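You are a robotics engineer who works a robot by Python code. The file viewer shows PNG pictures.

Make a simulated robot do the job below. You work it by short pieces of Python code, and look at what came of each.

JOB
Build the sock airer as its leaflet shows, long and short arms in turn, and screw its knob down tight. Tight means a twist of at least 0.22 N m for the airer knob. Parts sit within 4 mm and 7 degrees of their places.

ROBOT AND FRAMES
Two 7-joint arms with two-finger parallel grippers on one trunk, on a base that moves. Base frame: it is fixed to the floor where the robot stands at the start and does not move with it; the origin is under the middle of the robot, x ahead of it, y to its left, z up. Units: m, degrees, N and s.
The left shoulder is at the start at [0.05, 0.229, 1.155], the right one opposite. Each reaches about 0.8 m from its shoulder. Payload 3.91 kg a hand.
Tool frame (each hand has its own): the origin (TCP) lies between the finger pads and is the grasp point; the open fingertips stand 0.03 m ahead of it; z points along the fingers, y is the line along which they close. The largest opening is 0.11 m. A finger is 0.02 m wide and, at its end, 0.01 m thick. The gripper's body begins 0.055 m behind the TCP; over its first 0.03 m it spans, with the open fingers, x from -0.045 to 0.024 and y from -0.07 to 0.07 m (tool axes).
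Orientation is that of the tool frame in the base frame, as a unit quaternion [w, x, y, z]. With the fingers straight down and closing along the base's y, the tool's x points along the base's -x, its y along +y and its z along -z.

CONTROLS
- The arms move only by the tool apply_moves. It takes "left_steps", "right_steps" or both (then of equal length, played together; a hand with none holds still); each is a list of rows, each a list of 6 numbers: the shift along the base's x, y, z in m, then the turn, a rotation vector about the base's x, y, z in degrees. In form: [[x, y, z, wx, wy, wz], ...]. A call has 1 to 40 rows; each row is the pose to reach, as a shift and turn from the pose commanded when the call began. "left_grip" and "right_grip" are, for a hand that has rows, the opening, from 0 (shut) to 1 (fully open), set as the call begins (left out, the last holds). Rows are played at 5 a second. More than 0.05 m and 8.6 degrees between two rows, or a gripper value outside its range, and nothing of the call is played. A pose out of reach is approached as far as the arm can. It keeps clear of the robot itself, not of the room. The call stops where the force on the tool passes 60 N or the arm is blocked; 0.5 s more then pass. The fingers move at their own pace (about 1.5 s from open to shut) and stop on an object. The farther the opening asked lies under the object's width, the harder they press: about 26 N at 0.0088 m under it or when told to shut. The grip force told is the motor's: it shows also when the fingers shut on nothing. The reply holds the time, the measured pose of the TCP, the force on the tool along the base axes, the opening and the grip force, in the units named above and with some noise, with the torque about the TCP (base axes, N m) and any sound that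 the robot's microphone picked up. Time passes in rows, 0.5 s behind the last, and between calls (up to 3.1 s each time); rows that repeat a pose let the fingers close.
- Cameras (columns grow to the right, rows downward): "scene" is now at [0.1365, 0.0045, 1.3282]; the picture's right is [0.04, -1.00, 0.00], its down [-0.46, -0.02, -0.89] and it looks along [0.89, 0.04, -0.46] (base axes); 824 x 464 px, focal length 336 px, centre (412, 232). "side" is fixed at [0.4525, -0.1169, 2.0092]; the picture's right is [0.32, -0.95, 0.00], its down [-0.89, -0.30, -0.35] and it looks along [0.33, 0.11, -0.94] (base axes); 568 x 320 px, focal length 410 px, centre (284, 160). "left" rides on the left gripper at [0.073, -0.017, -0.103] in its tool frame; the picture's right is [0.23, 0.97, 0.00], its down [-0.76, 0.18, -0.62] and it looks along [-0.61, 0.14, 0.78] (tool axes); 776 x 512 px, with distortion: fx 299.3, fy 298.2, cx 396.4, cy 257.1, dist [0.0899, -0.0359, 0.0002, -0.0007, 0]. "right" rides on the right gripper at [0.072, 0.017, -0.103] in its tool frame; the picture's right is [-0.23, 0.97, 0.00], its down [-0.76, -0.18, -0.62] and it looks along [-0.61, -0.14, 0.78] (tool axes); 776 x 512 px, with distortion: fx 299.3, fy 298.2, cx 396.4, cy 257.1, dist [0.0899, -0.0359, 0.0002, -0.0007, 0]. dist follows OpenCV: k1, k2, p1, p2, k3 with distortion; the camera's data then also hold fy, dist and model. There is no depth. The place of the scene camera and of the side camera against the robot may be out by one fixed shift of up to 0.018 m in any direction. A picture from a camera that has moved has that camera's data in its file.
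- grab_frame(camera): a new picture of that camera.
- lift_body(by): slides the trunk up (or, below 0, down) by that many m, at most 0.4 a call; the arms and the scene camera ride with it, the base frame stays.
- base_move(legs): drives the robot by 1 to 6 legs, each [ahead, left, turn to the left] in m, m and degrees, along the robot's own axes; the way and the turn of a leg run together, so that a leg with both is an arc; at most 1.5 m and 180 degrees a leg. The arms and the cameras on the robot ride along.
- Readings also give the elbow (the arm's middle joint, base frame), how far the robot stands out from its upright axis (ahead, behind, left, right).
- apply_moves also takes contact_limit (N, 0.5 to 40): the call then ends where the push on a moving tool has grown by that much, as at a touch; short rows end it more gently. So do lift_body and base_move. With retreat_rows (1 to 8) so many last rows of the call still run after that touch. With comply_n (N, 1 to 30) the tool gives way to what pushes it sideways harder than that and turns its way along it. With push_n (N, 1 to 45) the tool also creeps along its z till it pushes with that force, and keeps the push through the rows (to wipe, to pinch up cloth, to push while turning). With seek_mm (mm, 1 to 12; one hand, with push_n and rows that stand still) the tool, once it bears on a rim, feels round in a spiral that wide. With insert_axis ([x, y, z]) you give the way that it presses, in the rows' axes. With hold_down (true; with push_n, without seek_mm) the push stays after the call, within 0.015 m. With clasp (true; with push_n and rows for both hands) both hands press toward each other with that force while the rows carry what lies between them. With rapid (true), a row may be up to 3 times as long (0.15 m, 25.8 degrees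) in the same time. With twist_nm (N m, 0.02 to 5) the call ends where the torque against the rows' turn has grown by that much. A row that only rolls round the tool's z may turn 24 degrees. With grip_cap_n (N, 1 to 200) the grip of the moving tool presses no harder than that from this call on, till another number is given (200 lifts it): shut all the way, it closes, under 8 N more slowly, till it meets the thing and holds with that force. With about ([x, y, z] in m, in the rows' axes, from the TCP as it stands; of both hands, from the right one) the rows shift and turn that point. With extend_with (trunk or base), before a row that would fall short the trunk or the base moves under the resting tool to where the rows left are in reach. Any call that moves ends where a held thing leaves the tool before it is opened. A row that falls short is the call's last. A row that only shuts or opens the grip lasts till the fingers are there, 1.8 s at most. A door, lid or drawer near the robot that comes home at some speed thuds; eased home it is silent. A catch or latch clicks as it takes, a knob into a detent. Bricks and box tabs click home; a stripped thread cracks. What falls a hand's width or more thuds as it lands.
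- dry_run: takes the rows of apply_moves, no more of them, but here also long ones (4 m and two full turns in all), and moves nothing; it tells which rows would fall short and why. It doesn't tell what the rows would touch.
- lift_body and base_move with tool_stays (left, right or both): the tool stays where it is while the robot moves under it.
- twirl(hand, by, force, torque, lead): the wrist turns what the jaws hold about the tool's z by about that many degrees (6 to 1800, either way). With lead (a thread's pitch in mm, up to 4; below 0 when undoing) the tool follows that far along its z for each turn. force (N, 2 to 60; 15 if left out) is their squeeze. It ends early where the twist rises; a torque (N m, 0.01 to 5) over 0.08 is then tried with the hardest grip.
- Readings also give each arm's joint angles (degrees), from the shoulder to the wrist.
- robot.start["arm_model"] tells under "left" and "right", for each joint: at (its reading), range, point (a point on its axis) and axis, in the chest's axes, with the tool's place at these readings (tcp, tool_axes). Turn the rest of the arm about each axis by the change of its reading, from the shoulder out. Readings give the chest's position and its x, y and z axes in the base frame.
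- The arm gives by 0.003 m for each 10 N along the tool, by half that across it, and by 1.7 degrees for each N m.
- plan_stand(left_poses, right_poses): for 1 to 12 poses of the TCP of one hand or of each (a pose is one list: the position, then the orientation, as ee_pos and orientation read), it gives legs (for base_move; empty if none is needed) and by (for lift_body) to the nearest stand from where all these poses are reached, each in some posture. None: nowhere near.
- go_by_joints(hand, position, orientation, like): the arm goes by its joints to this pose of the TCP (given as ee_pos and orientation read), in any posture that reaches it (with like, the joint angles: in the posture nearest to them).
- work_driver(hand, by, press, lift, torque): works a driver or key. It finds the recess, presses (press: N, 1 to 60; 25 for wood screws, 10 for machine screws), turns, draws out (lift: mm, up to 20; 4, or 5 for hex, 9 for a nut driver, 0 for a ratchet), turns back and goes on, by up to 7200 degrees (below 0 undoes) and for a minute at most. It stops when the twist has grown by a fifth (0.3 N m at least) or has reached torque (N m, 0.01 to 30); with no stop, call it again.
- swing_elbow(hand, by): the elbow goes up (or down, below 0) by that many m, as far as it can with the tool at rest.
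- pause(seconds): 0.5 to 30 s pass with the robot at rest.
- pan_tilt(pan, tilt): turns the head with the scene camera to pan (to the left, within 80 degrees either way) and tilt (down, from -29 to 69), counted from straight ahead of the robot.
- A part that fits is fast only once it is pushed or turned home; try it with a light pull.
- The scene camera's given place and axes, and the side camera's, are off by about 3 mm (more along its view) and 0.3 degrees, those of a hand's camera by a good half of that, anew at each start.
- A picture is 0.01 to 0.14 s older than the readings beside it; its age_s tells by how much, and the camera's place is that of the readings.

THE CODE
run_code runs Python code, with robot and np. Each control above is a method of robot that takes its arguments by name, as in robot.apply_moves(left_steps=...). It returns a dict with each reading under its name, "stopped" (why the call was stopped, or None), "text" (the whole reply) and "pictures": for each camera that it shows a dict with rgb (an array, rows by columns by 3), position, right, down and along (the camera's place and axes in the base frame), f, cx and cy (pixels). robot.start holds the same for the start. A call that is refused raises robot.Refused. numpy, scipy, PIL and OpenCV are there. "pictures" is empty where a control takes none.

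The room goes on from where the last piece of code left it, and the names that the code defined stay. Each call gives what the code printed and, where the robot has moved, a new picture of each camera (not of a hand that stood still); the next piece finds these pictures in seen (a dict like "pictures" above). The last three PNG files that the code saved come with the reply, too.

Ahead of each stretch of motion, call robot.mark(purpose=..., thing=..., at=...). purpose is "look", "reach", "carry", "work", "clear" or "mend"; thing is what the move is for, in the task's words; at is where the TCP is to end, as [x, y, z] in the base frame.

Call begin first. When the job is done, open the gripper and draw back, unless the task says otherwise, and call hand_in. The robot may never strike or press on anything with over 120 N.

Request:
begin()

```text
The code runs in /workdir/runs/start0.
time: 0.0
left_ee_pos: [0.369, 0.1916, 1.0318]
left_orientation: [0.0, -0.001, 1.0, 0.0]
left_force: [-1.0, -0.7, -0.4]
left_ft_torque: [0.0, 0.0, 0.02]
left_width: 0.1101
left_gripper_force: 0.0
left_joint angles: [109.8, 52.8, -99.4, 122.5, 103.5, -89.1, 68.6]
left_elbow: [0.2433, 0.4617, 1.2198]
right_ee_pos: [0.3962, -0.1307, 1.1134]
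right_orientation: [0.0, 0.0, 1.0, 0.0]
right_force: [-0.1, 0.1, 0.0]
right_ft_torque: [0.0, 0.0, 0.0]
right_width: 0.11
right_gripper_force: 0.0
right_joint angles: [93.6, 35.0, -66.1, 108.5, -78.1, 113.4, -103.4]
right_elbow: [0.3142, -0.3933, 1.1784]
trunk travel left (down, up): [-0.375, 0.128]
robot x, y, heading: [-0.0013, 0.0034, -0.2]
stands out: [0.441, 0.295, 0.526, 0.459]
chest position: [0.0005, -0.0002, 1.1545]
chest axes: [[1.0, 0.0, 0.0], [0.0, 1.0, 0.0], [0.0, 0.0, 1.0]]
head pan, tilt: [2.4, 27.6]
at 0 s; pictures: scene, right, left, side
```

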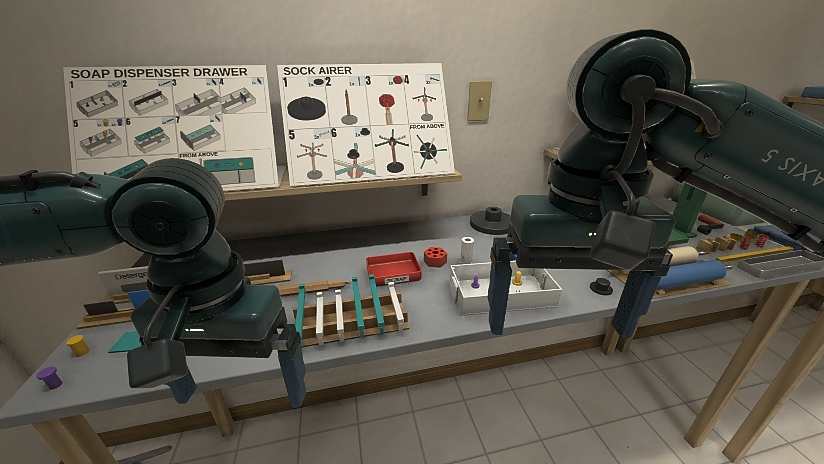

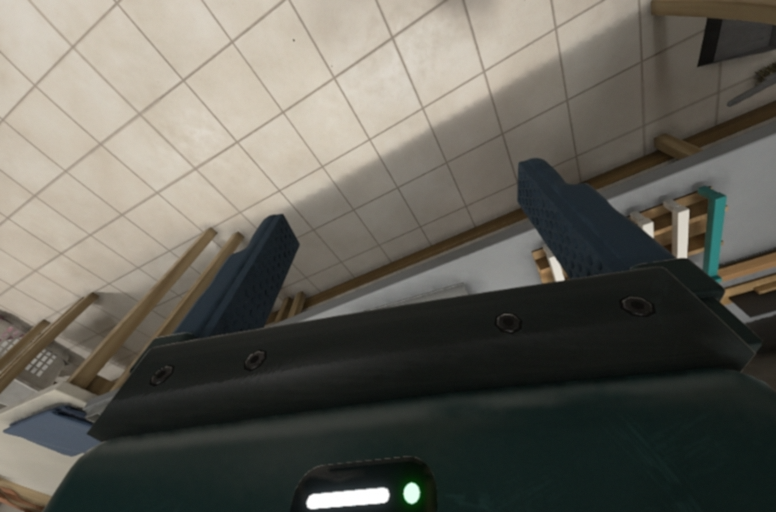

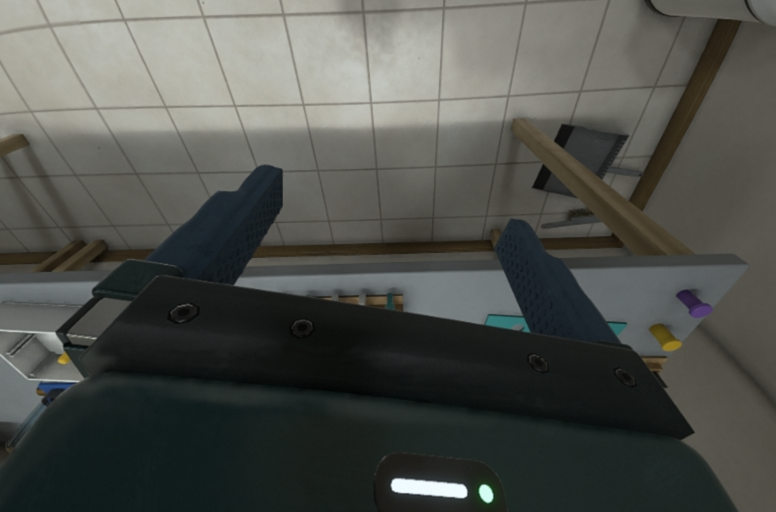

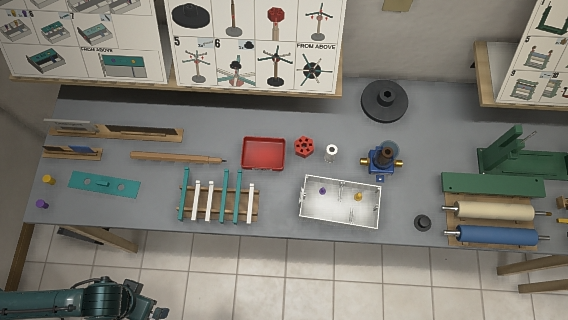

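```python
from PIL import Image
import cv2, os
S=robot.start
print(S.keys())
for k,p in S['pictures'].items():
    print(k,{a:(b if a!='rgb' else b.shape) for a,b in p.items()})
def crop(p,box,name,s=4):
    im=Image.fromarray(p['rgb']).crop(box)
    im=im.resize((int(im.width*s),int(im.height*s)),Image.LANCZOS); im.save(name)
crop(S['pictures']['scene'],(270,55,470,195),'a.png',7)
crop(S['pictures']['side'],(155,0,355,110),'b.png',7)
crop(S['pictures']['side'],(110,70,450,250),'c.png',4)
print(S['arm_model'])
```

```text
dict_keys(['stopped', 'text', 'time', 'left_ee_pos', 'left_orientation', 'left_force', 'left_ft_torque', 'left_width', 'left_gripper_force', 'left_joint angles', 'left_elbow', 'right_ee_pos', 'right_orientation', 'right_force', 'right_ft_torque', 'right_width', 'right_gripper_force', 'right_joint angles', 'right_elbow', 'trunk travel left (down, up)', 'robot x, y, heading', 'stands out', 'chest position', 'chest axes', 'head pan, tilt', 'pictures', 'arm_model'])
scene {'position': array([0.1365, 0.0045, 1.3282]), 'right': array([ 0.0422, -0.9991,  0.    ]), 'down': array([-0.4627, -0.0196, -0.8863]), 'along': array([ 0.8855,  0.0374, -0.4631]), 'f': 336.2, 'cx': 412.0, 'cy': 232.0, 'age_s': 0.078, 'rgb': (464, 824, 3)}
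right {'position': array([ 0.3228, -0.1144,  1.2152]), 'right': array([2.258e-01, 9.742e-01, 7.000e-04]), 'down': array([ 0.7624, -0.1771,  0.6224]), 'along': array([ 0.6064, -0.1399, -0.7827]), 'f': 299.3, 'cx': 396.4, 'cy': 257.1, 'fy': 298.2, 'dist': array([ 0.0899, -0.0359,  0.0002, -0.0007,  0.    ]), 'model': 'radial', 'age_s': 0.093, 'rgb': (512, 776, 3)}
left {'position': array([0.2976, 0.1757, 1.133 ]), 'right': array([-2.282e-01,  9.736e-01,  2.000e-04]), 'down': array([0.7618, 0.1785, 0.6228]), 'along': array([ 0.6062,  0.1423, -0.7824]), 'f': 299.3, 'cx': 396.4, 'cy': 257.1, 'fy': 298.2, 'dist': array([ 0.0899, -0.0359,  0.0002, -0.0007,  0.    ]), 'model': 'radial', 'age_s': 0.097, 'rgb': (512, 776, 3)}
side {'position': array([ 0.4525, -0.1169,  2.0092]), 'right': array([ 0.3195, -0.9476,  0.    ]), 'down': array([-0.8891, -0.2998, -0.346 ]), 'along': array([ 0.3278,  0.1105, -0.9382]), 'f': 410.2, 'cx': 284.0, 'cy': 160.0, 'age_s': 0.099, 'rgb': (320, 568, 3)}
{'left': {'at': [109.82, 52.84, -99.4, 122.48, 103.49, -89.15, 68.62], 'range': [[-66.0, 170.0], [-23.0, 147.0], [-147.0, 147.0], [2.0, 144.0], [-164.0, 164.0], [-115.0, 115.0], [-172.0, 172.0]], 'point': [[0.05, 0.1646, 0.0], [0.05, 0.229, 0.0], [0.1029, 0.3031, 0.019], [0.2421, 0.4641, 0.0658], [0.2953, 0.3818, 0.069], [0.3698, 0.192, 0.066], [0.3698, 0.192, 0.011]], 'axis': [[0.0, -1.0, 0.0], [-0.3391, 0.0, 0.9408], [-0.5683, -0.7969, -0.2048], [0.2121, 0.0987, -0.9723], [-0.3654, 0.9307, 0.0147], [-0.9308, -0.3655, -0.0002], [-0.0002, 0.0001, 1.0]], 'slides': [False, False, False, False, False, False, False], 'tcp': [0.3699, 0.1919, -0.124], 'tool_axes': [[-1.0, -0.0011, -0.0002], [-0.0011, 1.0, -0.0001], [0.0002, -0.0001, -1.0]]}, 'right': {'at': [93.63, 35.0, -66.14, 108.55, -78.14, 113.43, -103.36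], 'range': [[-66.0, 170.0], [-23.0, 147.0], [-147.0, 147.0], [2.0, 144.0], [-164.0, 164.0], [-115.0, 115.0], [-172.0, 172.0]], 'point': [[0.05, -0.1646, 0.0], [0.05, -0.229, 0.0], [0.126, -0.2823, 0.0048], [0.3134, -0.3918, 0.0248], [0.3524, -0.3122, 0.0668], [0.3957, -0.1301, 0.1479], [0.3956, -0.1301, 0.0929]], 'axis': [[0.0, -1.0, 0.0], [0.0633, 0.0, -0.998], [0.8175, -0.5736, 0.0519], [-0.2895, -0.3314, 0.898], [0.212, 0.8927, 0.3978], [-0.973, 0.2309, 0.0004], [-0.0004, 0.0002, -1.0]], 'slides': [False, False, False, False, False, False, False], 'tcp': [0.3956, -0.1301, -0.0421], 'tool_axes': [[-1.0, -0.0001, 0.0004], [-0.0001, 1.0, 0.0002], [-0.0004, 0.0002, -1.0]]}}
at 0 s; pictures: a.png, b.png, c.png
```

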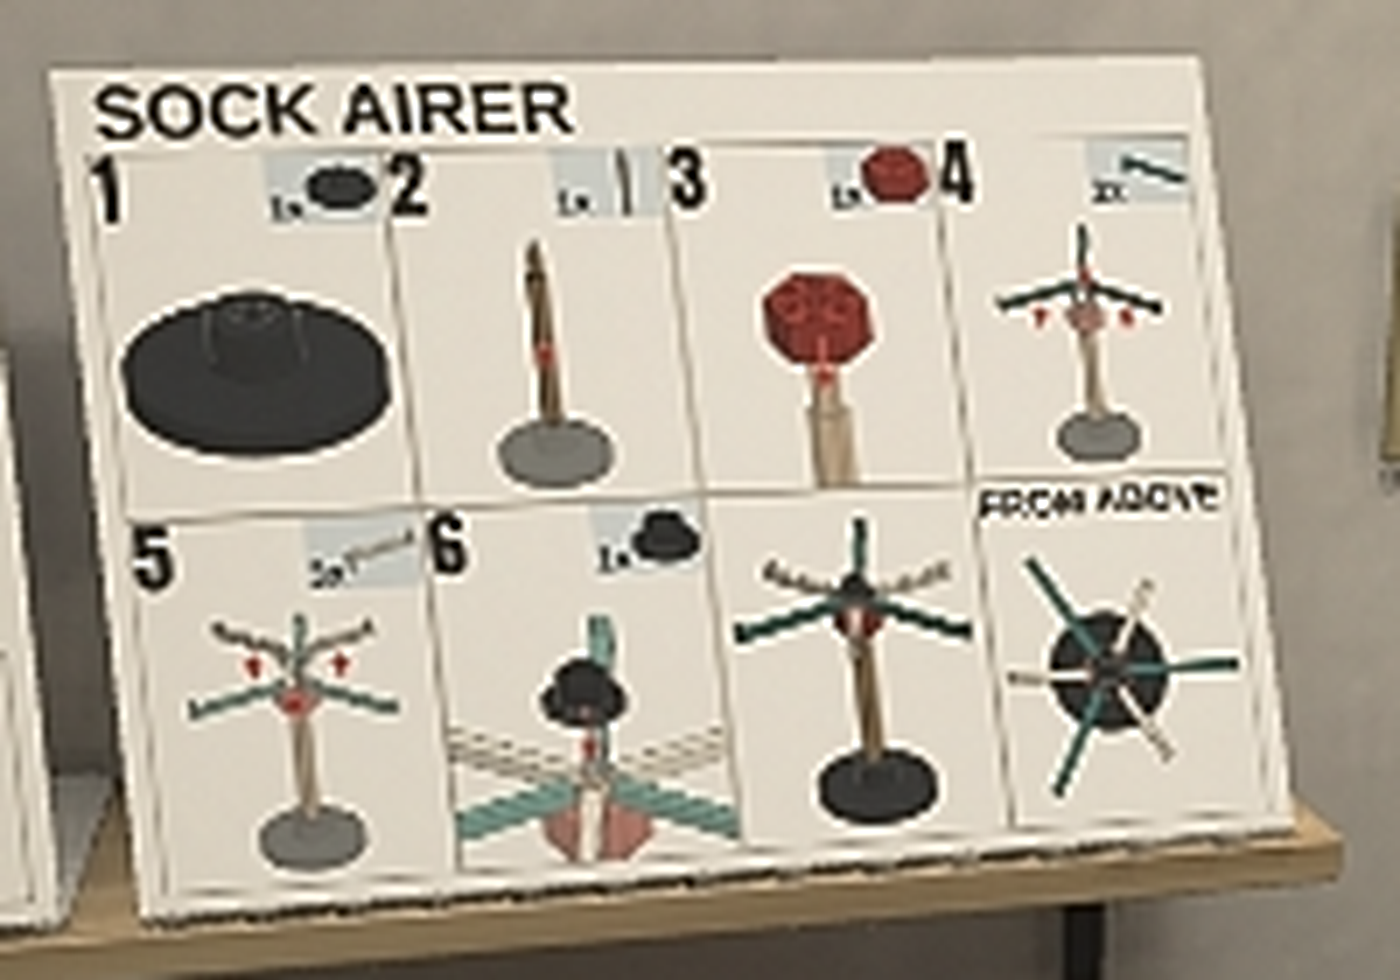

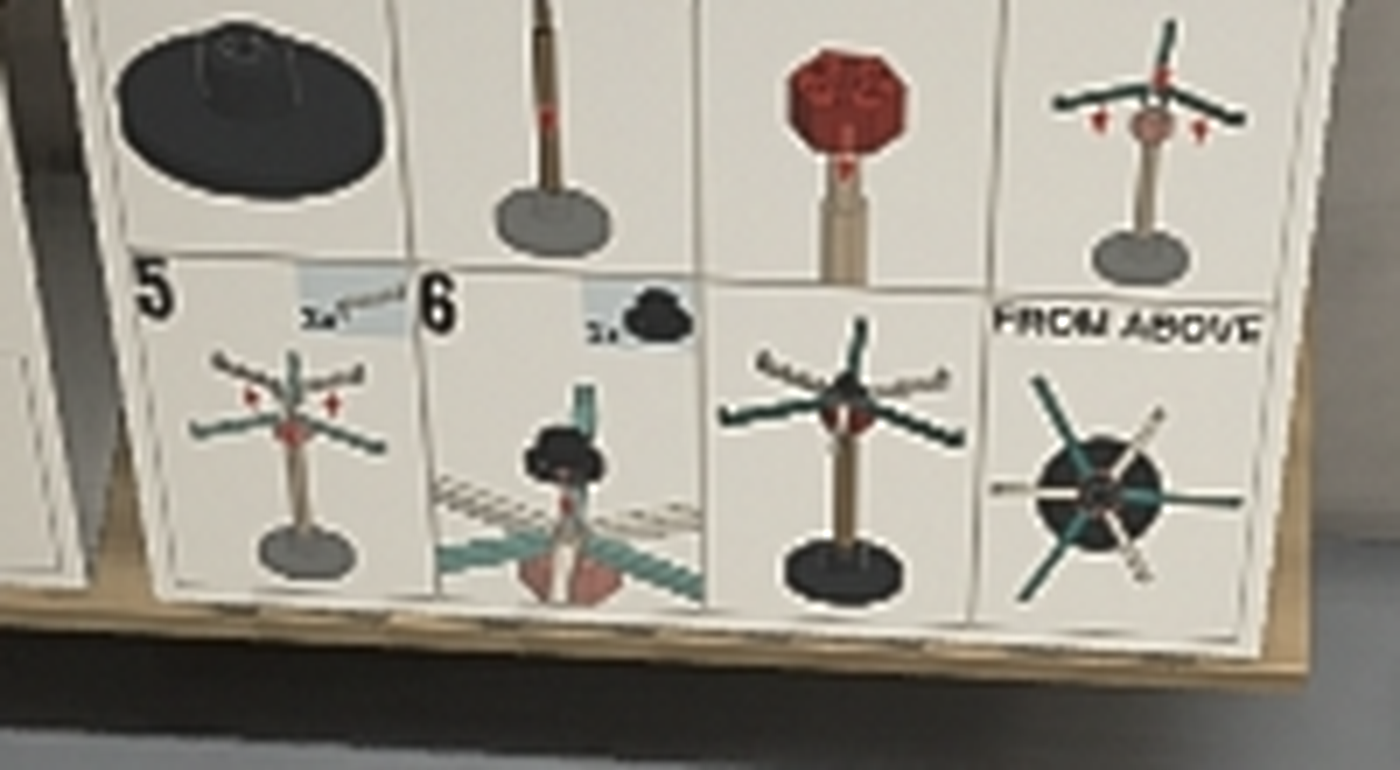

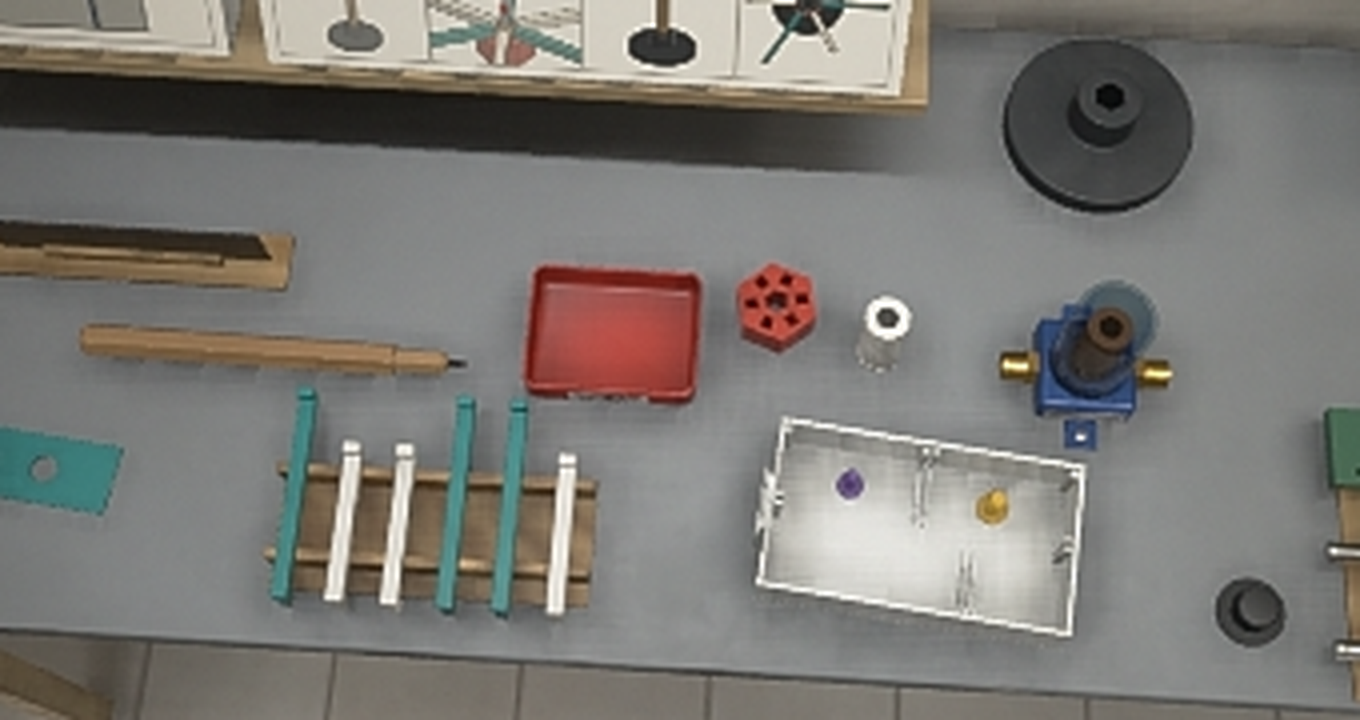

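```python
def grab(cam,n=1):
    ps=[robot.grab_frame(camera=cam) for i in range(n)]
    ps=[q['pictures'][cam] for q in ps]
    p=dict(ps[-1]); p['rgb']=np.clip(np.mean([q['rgb'].astype(float) for q in ps],0)+.5,0,255).astype(np.uint8)
    return p
sc0=grab('scene',8); sd0=grab('side',8)
from PIL import ImageDraw
def crop(p,box,name,s=4,grid=None,gamma=1.0,pts=None):
    a=p['rgb']
    if gamma!=1: a=(255*(a/255.)**gamma).astype(np.uint8)
    im=Image.fromarray(a).crop(box)
    im=im.resize((int(im.width*s),int(im.height*s)),Image.BICUBIC)
    d=ImageDraw.Draw(im)
    if grid:
        for x in range((box[0]//grid+1)*grid,box[2],grid):
            X=(x-box[0]+.5)*s; d.line([(X,0),(X,8)],fill=(255,255,0)); d.text((X+2,8),str(x),fill=(255,255,0))
            for y in range((box[1]//grid+1)*grid,box[3],grid):
                Y=(y-box[1]+.5)*s; d.ellipse([X-1,Y-1,X+1,Y+1],fill=(255,255,0))
        for y in range((box[1]//grid+1)*grid,box[3],grid):
            Y=(y-box[1]+.5)*s; d.line([(0,Y),(8,Y)],fill=(255,255,0)); d.text((10,Y-5),str(y),fill=(255,255,0))
    if pts is not None:
        for q in pts:
            X=(q[0]-box[0]+.5)*s;Y=(q[1]-box[1]+.5)*s
            d.ellipse([X-1.5,Y-1.5,X+1.5,Y+1.5],fill=(0,255,0))
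    im.save(name)
crop(sc0,(270,235,460,355),'a.png',8,10)
crop(sc0,(410,190,640,320),'b.png',6,10,0.8)
crop(sd0,(120,125,330,235),'c.png',7,10)
```

```text
at 0 s; pictures: a.png, b.png, c.png
```

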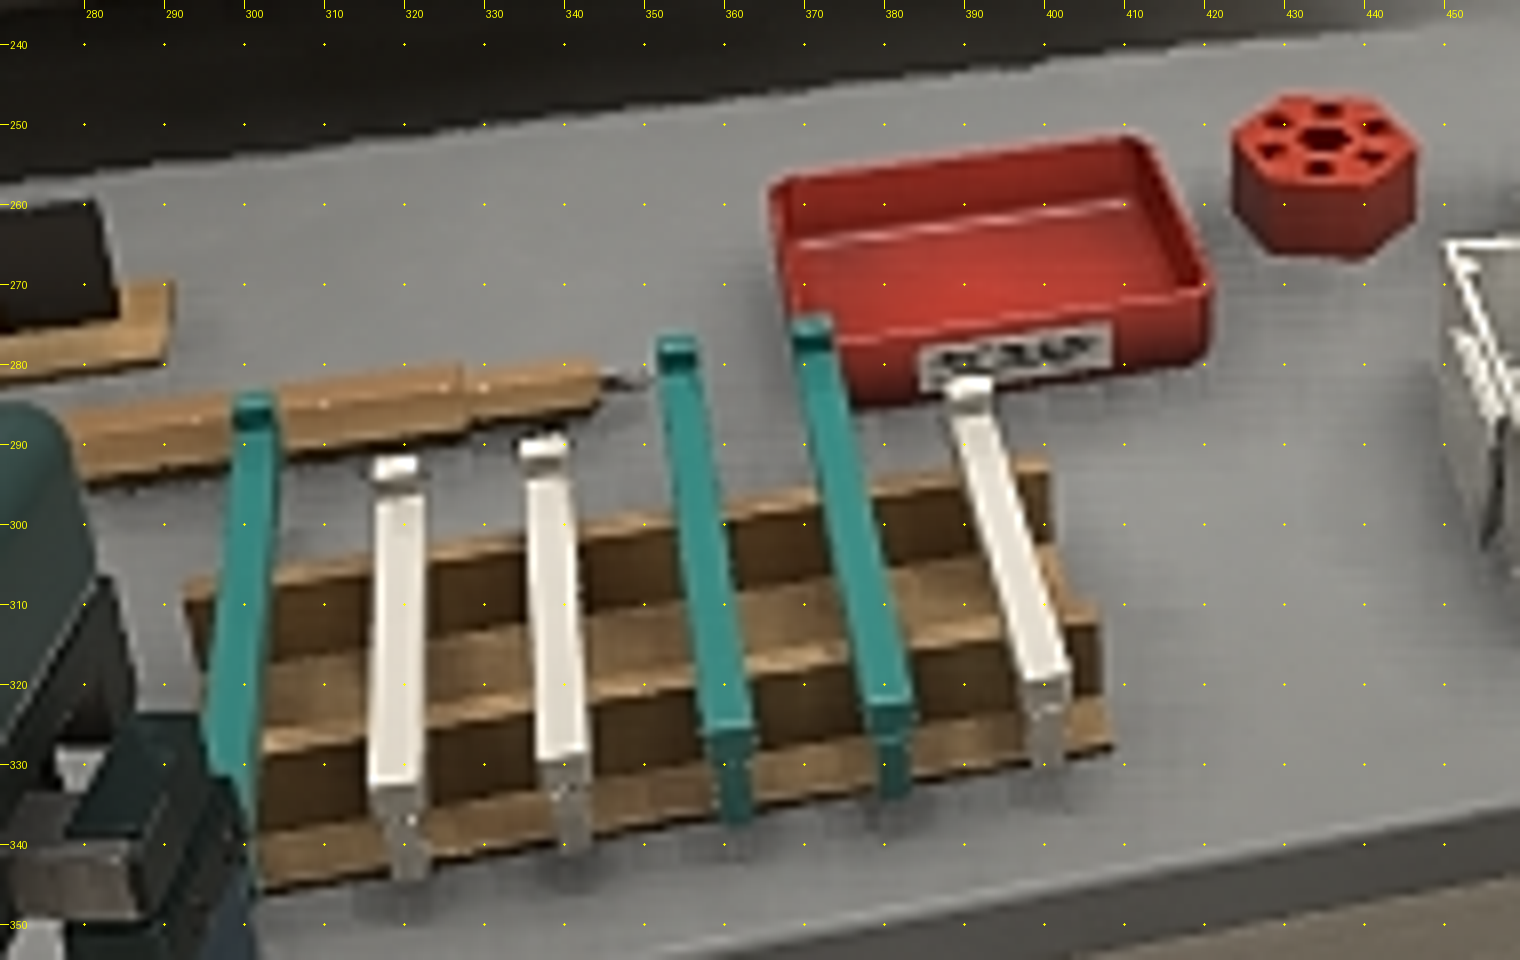

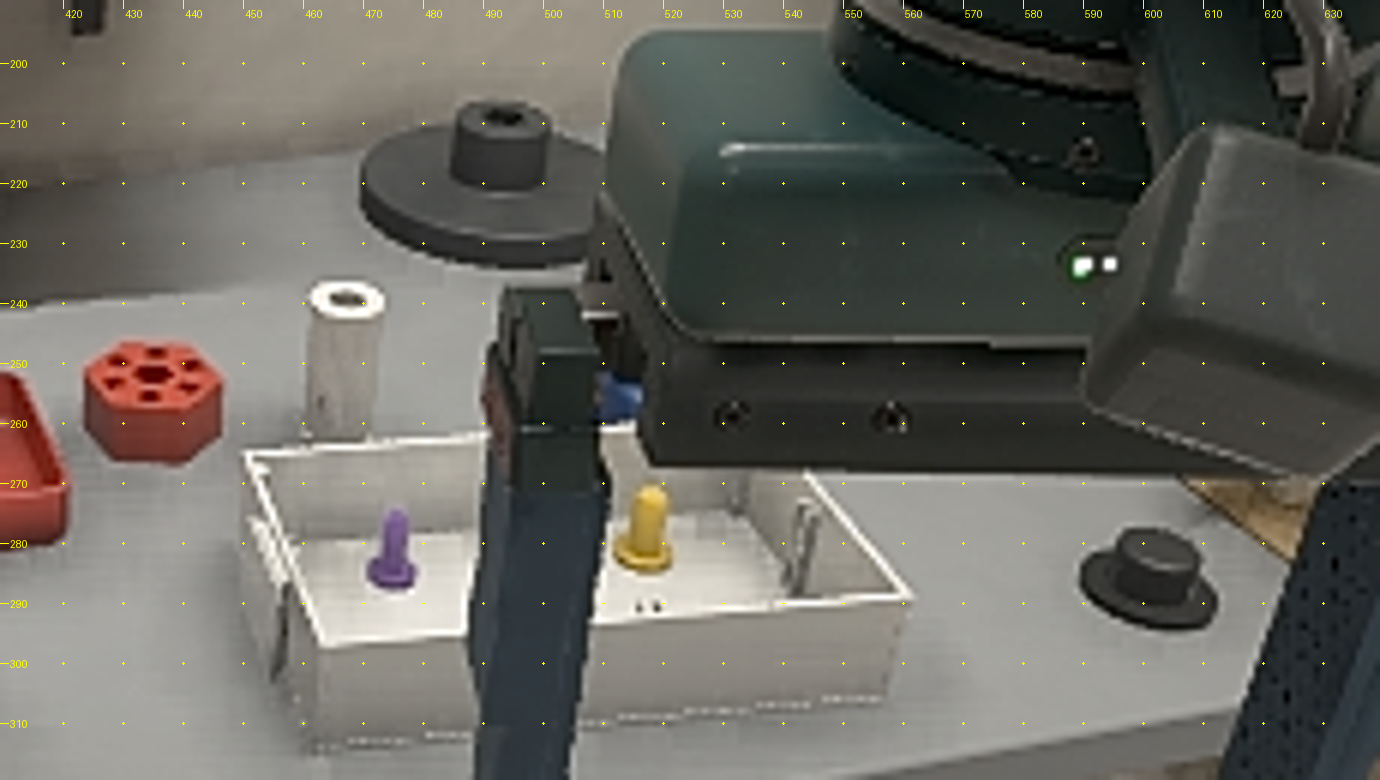

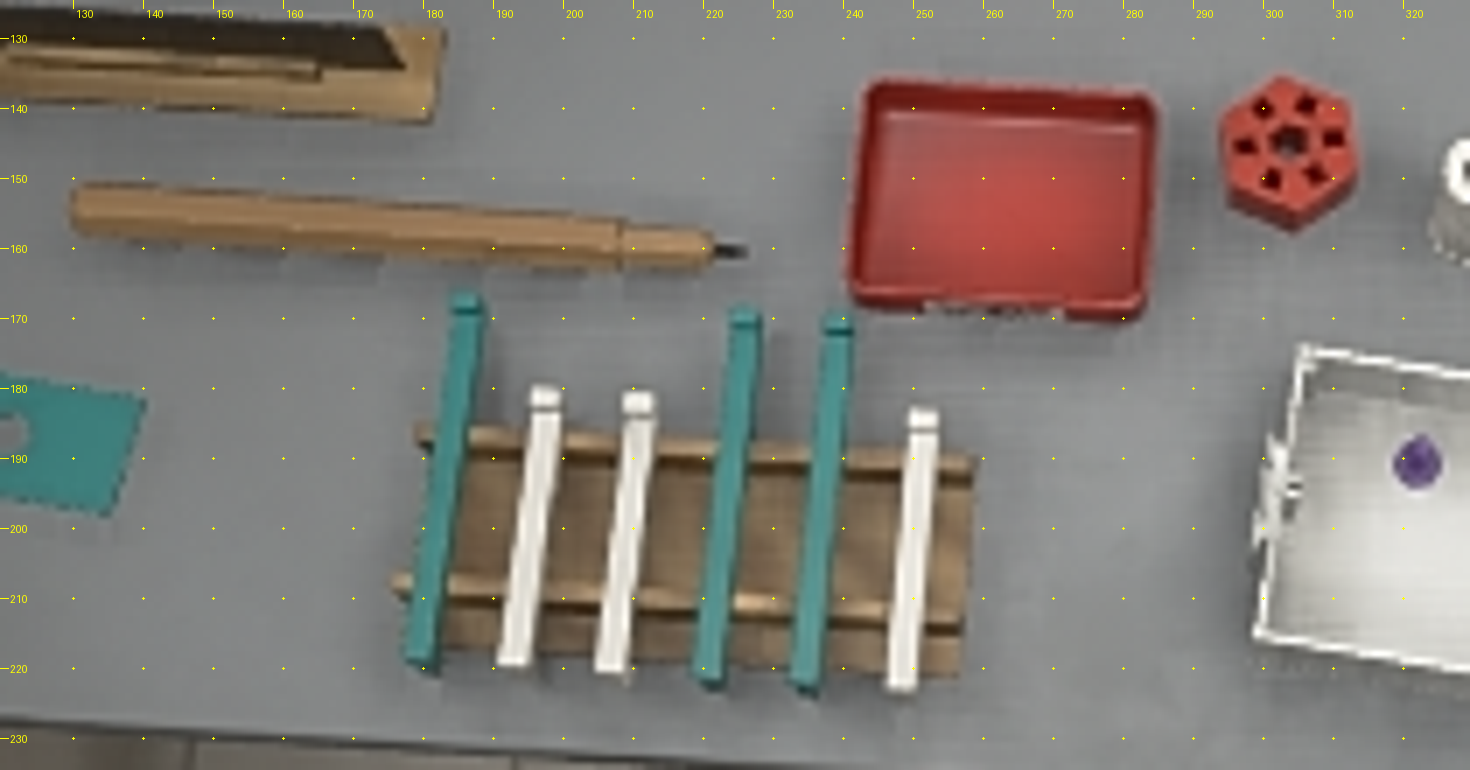

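```python
from scipy.spatial.transform import Rotation as Rot
from scipy.optimize import least_squares
np.set_printoptions(precision=4,suppress=True,linewidth=160)
def ray(p,u,v):
    if 'dist' in p:
        K=np.array([[p['f'],0,p['cx']],[0,p['fy'],p['cy']],[0,0,1.]])
        x,y=cv2.undistortPointsIter(np.array([[[u,v]]],float),K,np.array(p['dist'],float),None,None,(3,100,1e-10))[0,0]
    else: x,y=(u-p['cx'])/p['f'],(v-p['cy'])/p['f']
    d=x*np.array(p['right'])+y*np.array(p['down'])+np.array(p['along'])
    return np.array(p['position'],float),d/np.linalg.norm(d)
def proj(p,X):
    X=np.atleast_2d(np.array(X,float))-p['position']
    z=X@p['along']; x=X@p['right']/z; y=X@p['down']/z
    if 'dist' in p:
        k1,k2,p1,p2,k3=p['dist']; r2=x*x+y*y; c=1+k1*r2+k2*r2*r2+k3*r2**3
        x,y=x*c+2*p1*x*y+p2*(r2+2*x*x), y*c+p1*(r2+2*y*y)+2*p2*x*y
    return np.stack([p['f']*x+p['cx'],p.get('fy',p['f'])*y+p['cy']],-1)
def onz(p,u,v,z):
    o,d=ray(p,u,v); return o+d*(z-o[2])/d[2]
def tri(*obs):
    A=np.zeros((3,3));b=np.zeros(3);rs=[]
    for p,u,v in obs:
        o,d=ray(p,u,v);M=np.eye(3)-np.outer(d,d);A+=M;b+=M@o;rs.append((o,M))
    X=np.linalg.solve(A,b)
    return X,[round(float(np.linalg.norm(M@(X-o))),4) for o,M in rs]
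crop(sd0,(340,70,450,240),'a.png',7,10,0.8)
for n,a,b in [('hub top',(435,251.7),(303.8,144.7)),('stud tip',(350.5,282.5),(226,160.4)),('shoulder',(327.5,284.5),(208.3,159.3)),('arm1 tip',(301,284.5),(186,167.3)),('arm2 tip',(319,292.5),(197.4,181)),('arm2 root',(318.5,332.5),(193,219.5)),('arm6 root',(400,319),(248.3,223)),('arm6 tip',(390.7,282.5),(251.4,184)),('rack c',(408.5,328),(256.5,221)),('box corner',(450.5,265),(305.5,174.3)),('box c2',(463.5,296.5),(299.2,215))]:
    print(n,tri((sc0,*a),(sd0,*b)))
```

```text
hub top (array([ 0.9198, -0.0236,  0.86  ]), [0.0011, 0.0011])
stud tip (array([0.8049, 0.1863, 0.8355]), [0.0022, 0.0022])
shoulder (array([0.7902, 0.2385, 0.8385]), [0.0015, 0.0015])
arm1 tip (array([0.735 , 0.2787, 0.878 ]), [0.0015, 0.0015])
arm2 tip (array([0.7066, 0.2301, 0.8794]), [0.0018, 0.0018])
arm2 root (array([0.6003, 0.2012, 0.8692]), [0.0016, 0.0016])
arm6 root (array([0.6398, 0.0504, 0.8724]), [0.0012, 0.0012])
arm6 tip (array([0.7472, 0.0795, 0.8808]), [0.0017, 0.0017])
rack c (array([0.6597, 0.0355, 0.8309]), [0.0017, 0.0017])
box corner (array([ 0.8247, -0.0584,  0.8804]), [0.0014, 0.0014])
box c2 (array([ 0.7048, -0.0782,  0.8807]), [0.0017, 0.0017])
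at 0 s; pictures: a.png
```

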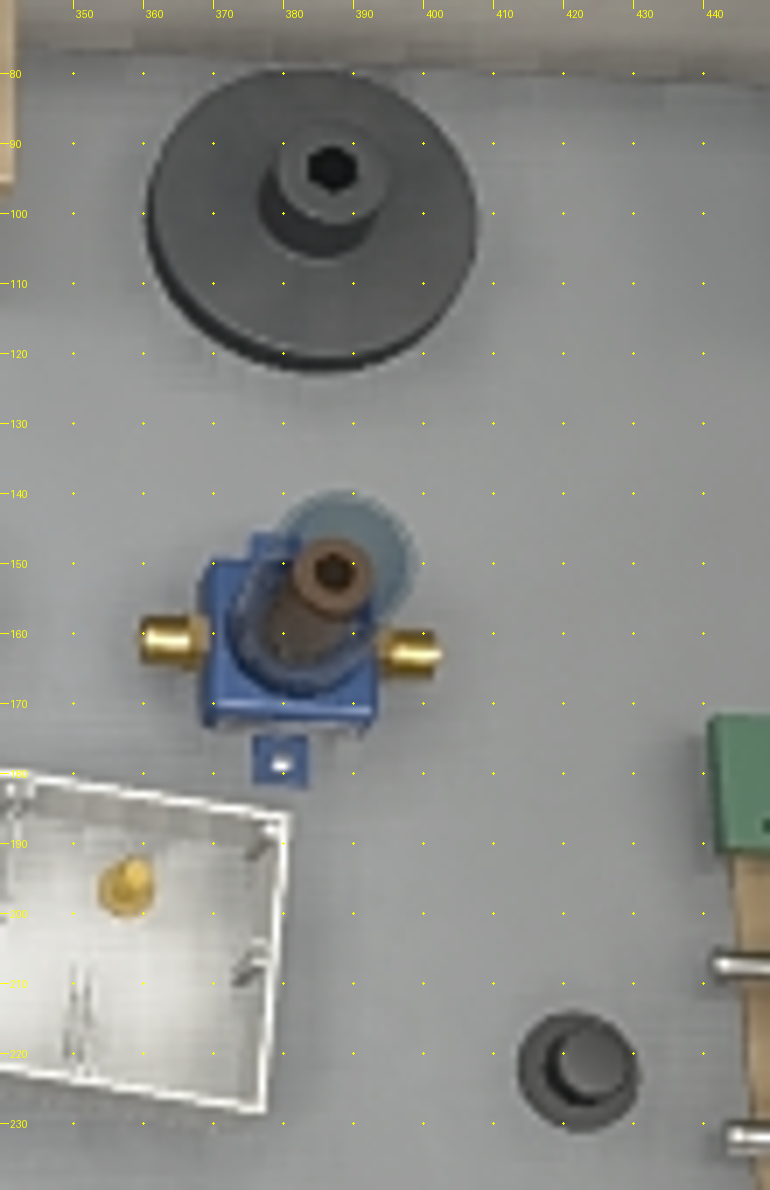

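```python
for n,a,b in [('base hole',(493.5,209),(387,93.5)),('knob top',(602.5,281),(424,221)),('white',(467.3,239.3),(331.5,149)),('shelf corner',(462,174),(342,95)),('table FL',(0,419),(20,224))]:
    print(n,tri((sc0,*a),(sd0,*b)))
zt=0.826
for n,b in [('pole foot',(129.5,154)),('pole sh',(208.3,159.3)),('pole ten',(221.3,160)),('stud',(226,160.4))]: print(n,onz(sd0,*b,0.836))
for n,b in [('edge',(120,227)),('edge',(290,234.5)),('edge',(450,247)),('back',(345,77)),('back',(450,82)),('baseL',(360.5,101)),('baseR',(408,101)),('filter',(380,166)),('green',(441,172)),('green2',(447,240))]: print(n,onz(sd0,*b,zt))
def ortho(p,z,x0,x1,y0,y1,res):
    xs=np.arange(x1,x0,-res);ys=np.arange(y1,y0,-res)
    X,Y=np.meshgrid(xs,ys,indexing='ij')
    uv=proj(p,np.stack([X.ravel(),Y.ravel(),np.full(X.size,z)],1)).reshape(*X.shape,2).astype(np.float32)
    return cv2.remap(p['rgb'],uv[...,0],uv[...,1],cv2.INTER_CUBIC)
def show_ortho(p,z,x0,x1,y0,y1,res,name,g=0.1,gamma=1,pts=None):
    a=ortho(p,z,x0,x1,y0,y1,res)
    if gamma!=1: a=(255*(a/255.)**gamma).astype(np.uint8)
    im=Image.fromarray(a);d=ImageDraw.Draw(im)
    gx=np.arange(np.ceil(x0/g)*g,x1,g);gy=np.arange(np.ceil(y0/g)*g,y1,g)
    for x in gx:
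        d.text((2,(x1-x)/res-5),'%.3f'%x,fill=(255,255,0))
        for y in gy:
            X,Y=(y1-y)/res,(x1-x)/res; d.ellipse([X-1,Y-1,X+1,Y+1],fill=(255,255,0))
    for y in gy: d.text(((y1-y)/res-10,2),'%.3f'%y,fill=(255,255,0))
    if pts is not None:
        for q in pts:
            X,Y=(y1-q[1])/res,(x1-q[0])/res; d.ellipse([X-1.5,Y-1.5,X+1.5,Y+1.5],fill=(0,255,0))
    im.save(name)
show_ortho(sd0,zt,0.3,1.3,-0.75,0.8,0.001,'a.png')
crop(sc0,(0,0,824,464),'b.png',2)
crop(sd0,(0,0,568,320),'c.png',3)
```

```text
base hole (array([ 1.1552, -0.2181,  0.8863]), [0.0009, 0.0009])
knob top (array([ 0.8067, -0.4175,  0.857 ]), [0.0009, 0.0009])
white (array([ 0.9153, -0.1071,  0.9026]), [0.0008, 0.0008])
shelf corner (array([ 1.0107, -0.0916,  1.0492]), [0.0009, 0.0009])
table FL (array([0.4391, 0.6812, 0.8201]), [0.0099, 0.0099])
pole foot [0.7297 0.4763 0.836 ]
pole sh [0.7908 0.2408 0.836 ]
pole ten [0.8013 0.2024 0.836 ]
stud [0.8047 0.1883 0.836 ]
edge [0.5177 0.4069 0.826 ]
edge [ 0.6546 -0.067   0.826 ]
edge [ 0.7666 -0.5106  0.826 ]
back [ 1.2092 -0.0757  0.826 ]
back [ 1.3017 -0.4098  0.826 ]
baseL [ 1.1387 -0.1477  0.826 ]
baseR [ 1.188  -0.2938  0.826 ]
filter [ 0.9412 -0.262   0.826 ]
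green [ 0.9816 -0.4425  0.826 ]
green2 [ 0.7835 -0.4987  0.826 ]
at 0 s; pictures: a.png, b.png, c.png
```

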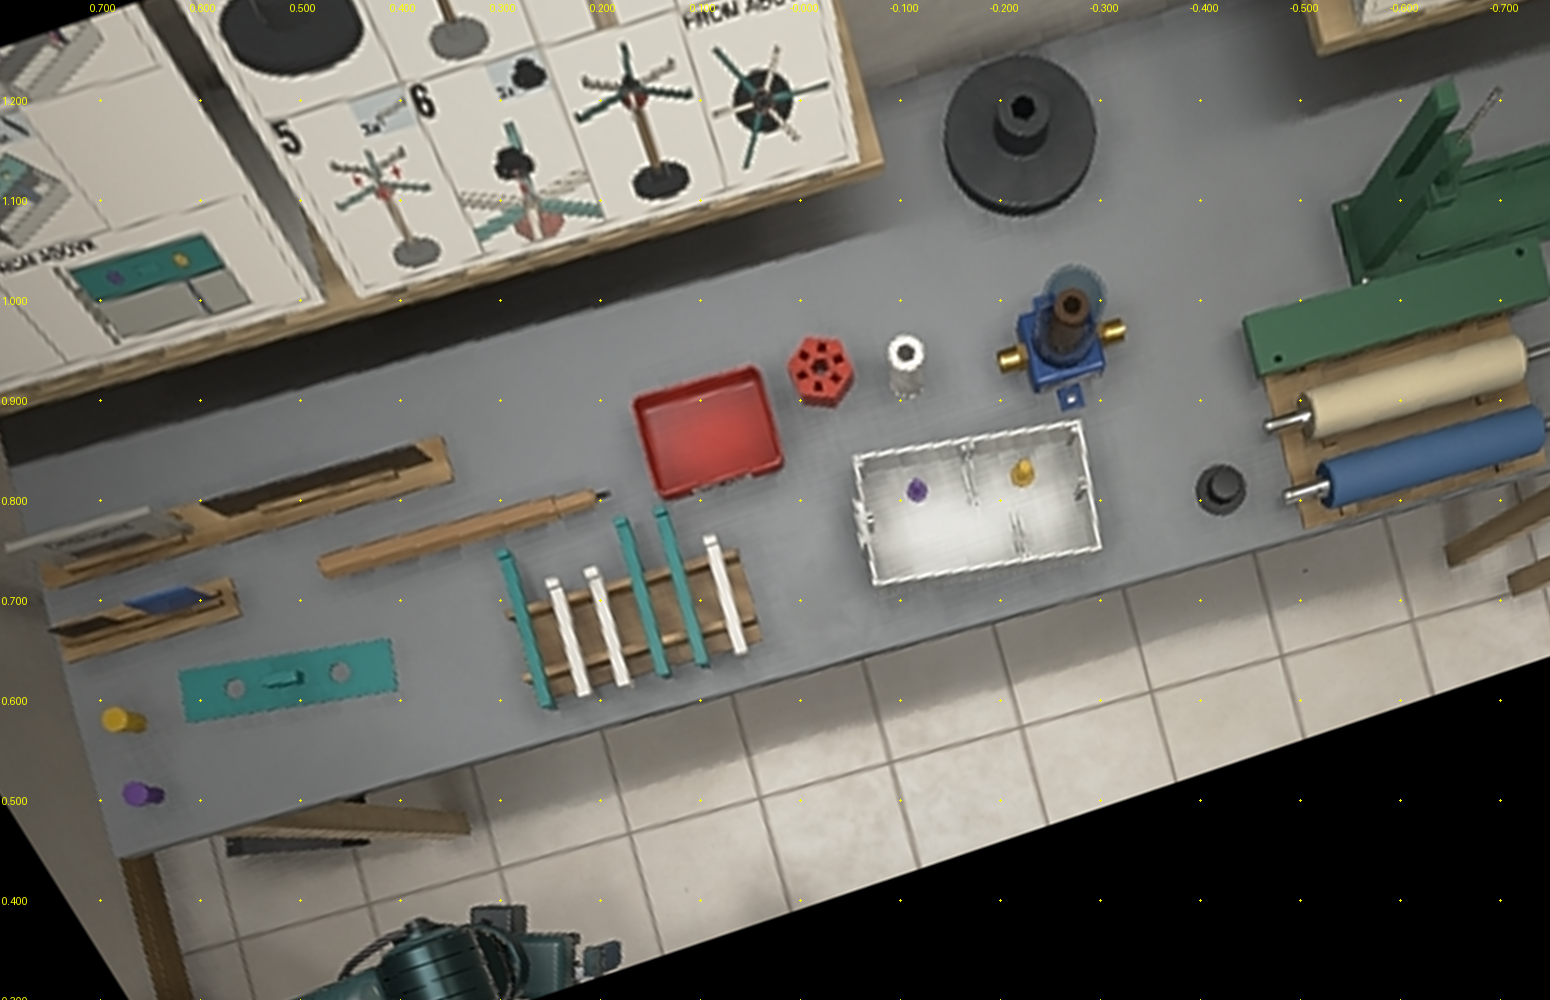

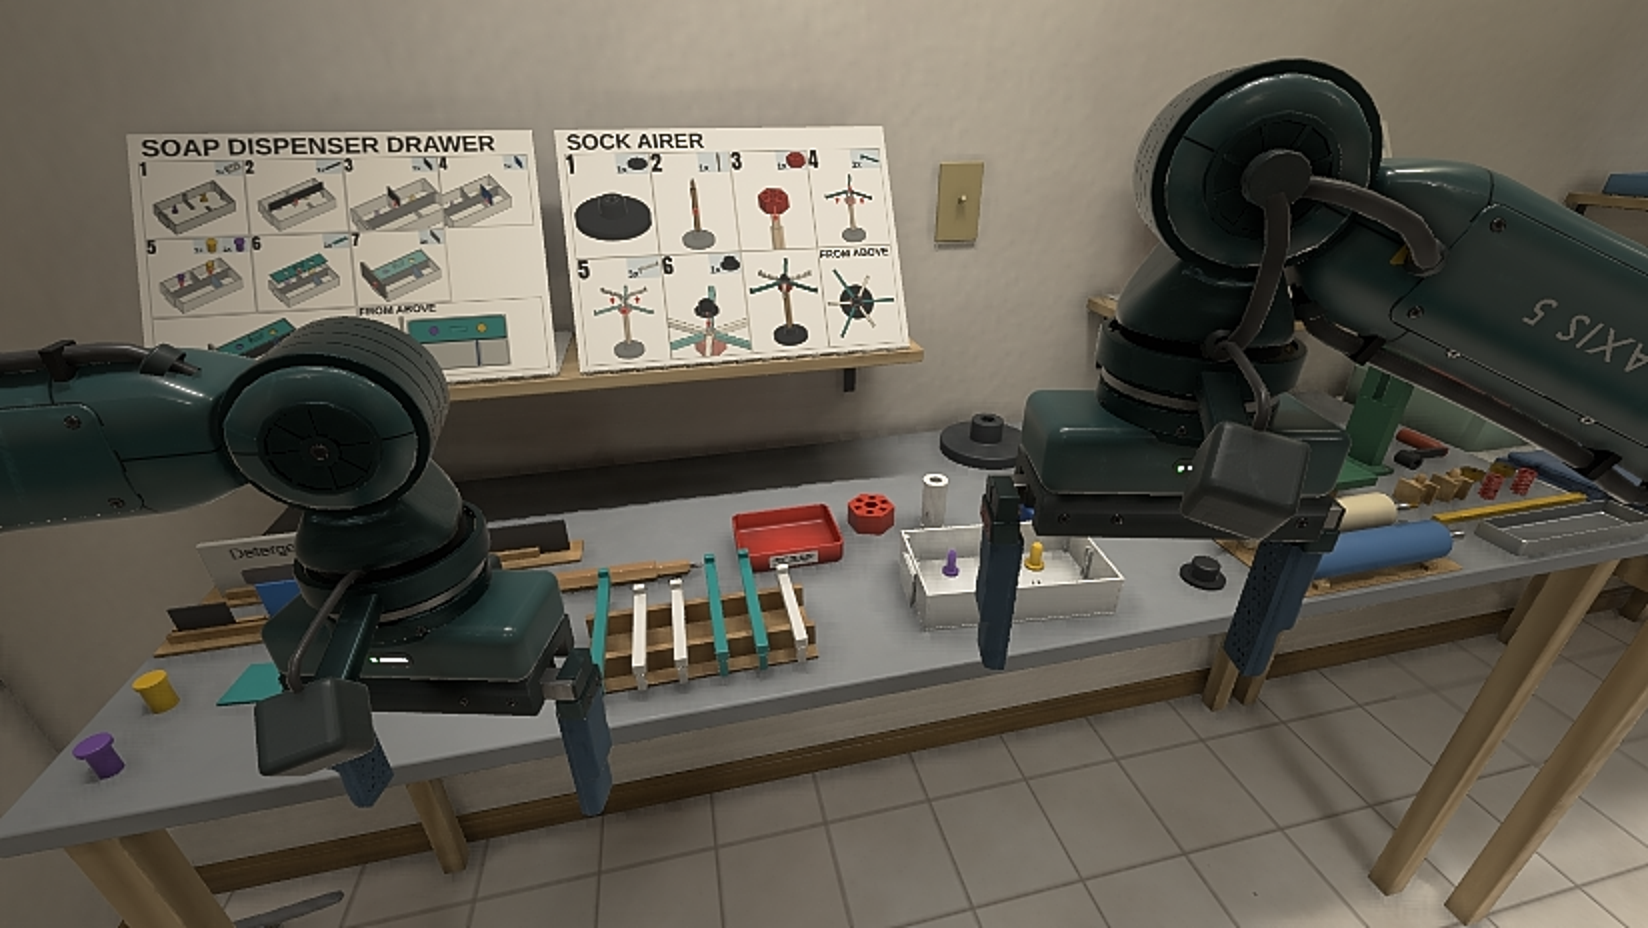

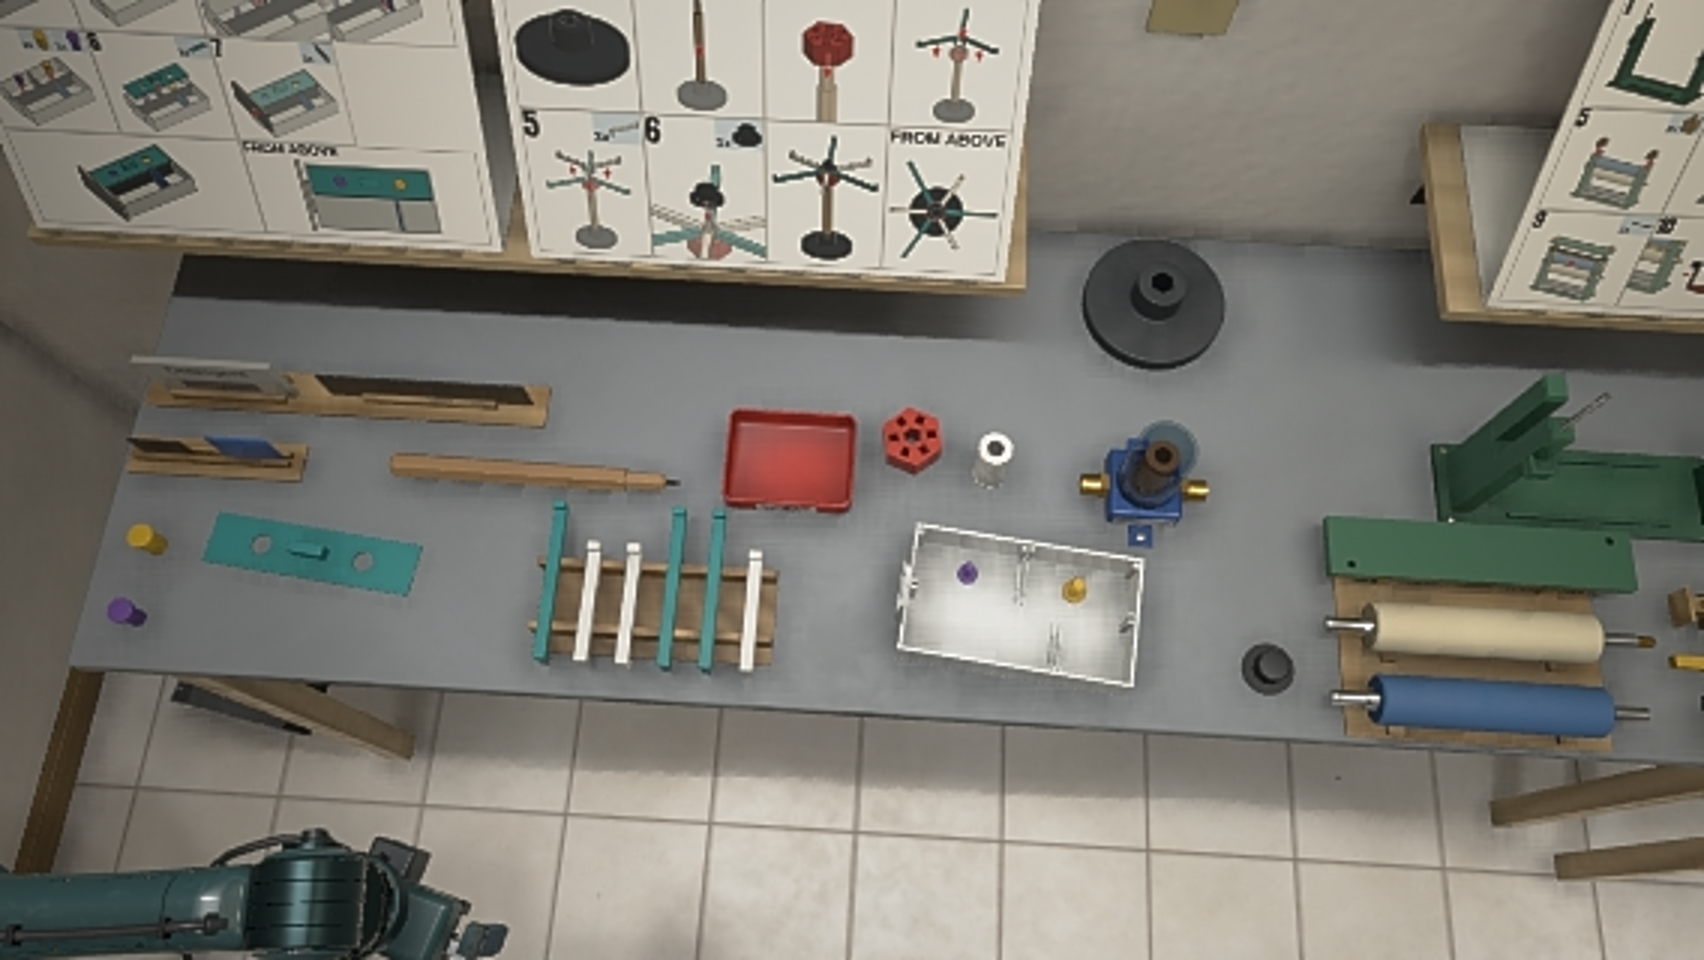

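```python
TH=np.radians(15.2); U=np.array([np.cos(TH),np.sin(TH),0]); V=np.array([-np.sin(TH),np.cos(TH),0]); Z=np.array([0,0,1.])
def uv(X): X=np.array(X); return np.array([X@U,X@V,X[2]])
def xyz(u,v,z): return u*U+v*V+z*Z
for n,a,b in [('sw BL',(468,121.5),(382.3,10.3)),('sw BR',(488.5,120),(409,11.8)),('shelf corner',(462,174),(342,95)),('shelf2 back',(544,149),(474,42)),('base hole',(493.5,209),(387,93.5)),('knob top',(602.5,281),(424,221)),('leaf BR',(455,173.5),(335,93)),('box FR',(561,289),(377.5,228)),('white',(467.3,239.3),(331.5,149)),('hub top',(435,251.7),(303.8,144.7))]:
    X,e=tri((sc0,*a),(sd0,*b)); print(n,X,uv(X),e)
print('shelf2 front',uv(onz(sd0,481,104,1.05)))
def ortho_t(p,z,u0,u1,v0,v1,res,name,g=0.05,circ=[],gamma=1):
    us=np.arange(u1,u0,-res);vs=np.arange(v1,v0,-res)
    A,B=np.meshgrid(us,vs,indexing='ij')
    P=A.ravel()[:,None]*U+B.ravel()[:,None]*V+z*Z
    m=proj(p,P).reshape(*A.shape,2).astype(np.float32)
    a=cv2.remap(p['rgb'],m[...,0],m[...,1],cv2.INTER_CUBIC)
    a=(255*(a/255.)**gamma).astype(np.uint8)
    im=Image.fromarray(a);d=ImageDraw.Draw(im)
    gx=np.arange(np.ceil(u0/g)*g,u1,g);gy=np.arange(np.ceil(v0/g)*g,v1,g)
    for x in gx:
        d.text((2,(u1-x)/res-5),'%.3f'%x,fill=(255,255,0))
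        for y in gy:
            X,Y=(v1-y)/res,(u1-x)/res; d.ellipse([X-1,Y-1,X+1,Y+1],fill=(255,255,0))
    for y in gy: d.text(((v1-y)/res-10,2),'%.3f'%y,fill=(255,255,0))
    for (x,y,r) in circ:
        X,Y=(v1-y)/res,(u1-x)/res;R=r/res; d.ellipse([X-R,Y-R,X+R,Y+R],outline=(0,255,0))
    im.save(name)
ortho_t(sd0,0.83,0.55,1.25,-0.9,0.6,0.001,'a.png')
crop(sc0,(440,60,560,240),'b.png',6,10)
```

```text
sw BL [ 1.2247 -0.1238  1.1491] [ 1.1494 -0.4406  1.1491] [0.0007, 0.0007]
sw BR [ 1.24   -0.1896  1.1515] [ 1.1469 -0.508   1.1515] [0.0012, 0.0012]
shelf corner [ 1.0107 -0.0916  1.0492] [ 0.9514 -0.3534  1.0492] [0.0009, 0.0009]
shelf2 back [ 1.2883 -0.3929  1.0513] [ 1.1402 -0.7169  1.0513] [0.0007, 0.0007]
base hole [ 1.1552 -0.2181  0.8863] [ 1.0576 -0.5133  0.8863] [0.0009, 0.0009]
knob top [ 0.8067 -0.4175  0.857 ] [ 0.669  -0.6144  0.857 ] [0.0009, 0.0009]
leaf BR [ 1.0097 -0.0726  1.0507] [ 0.9553 -0.3348  1.0507] [0.001, 0.001]
box FR [ 0.7394 -0.2933  0.8805] [ 0.6366 -0.4769  0.8805] [0.0005, 0.0005]
white [ 0.9153 -0.1071  0.9026] [ 0.8552 -0.3434  0.9026] [0.0008, 0.0008]
hub top [ 0.9198 -0.0236  0.86  ] [ 0.8814 -0.264   0.86  ] [0.0011, 0.0011]
shelf2 front [ 0.9464 -0.717   1.05  ]
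at 0 s; pictures: a.png, b.png
```

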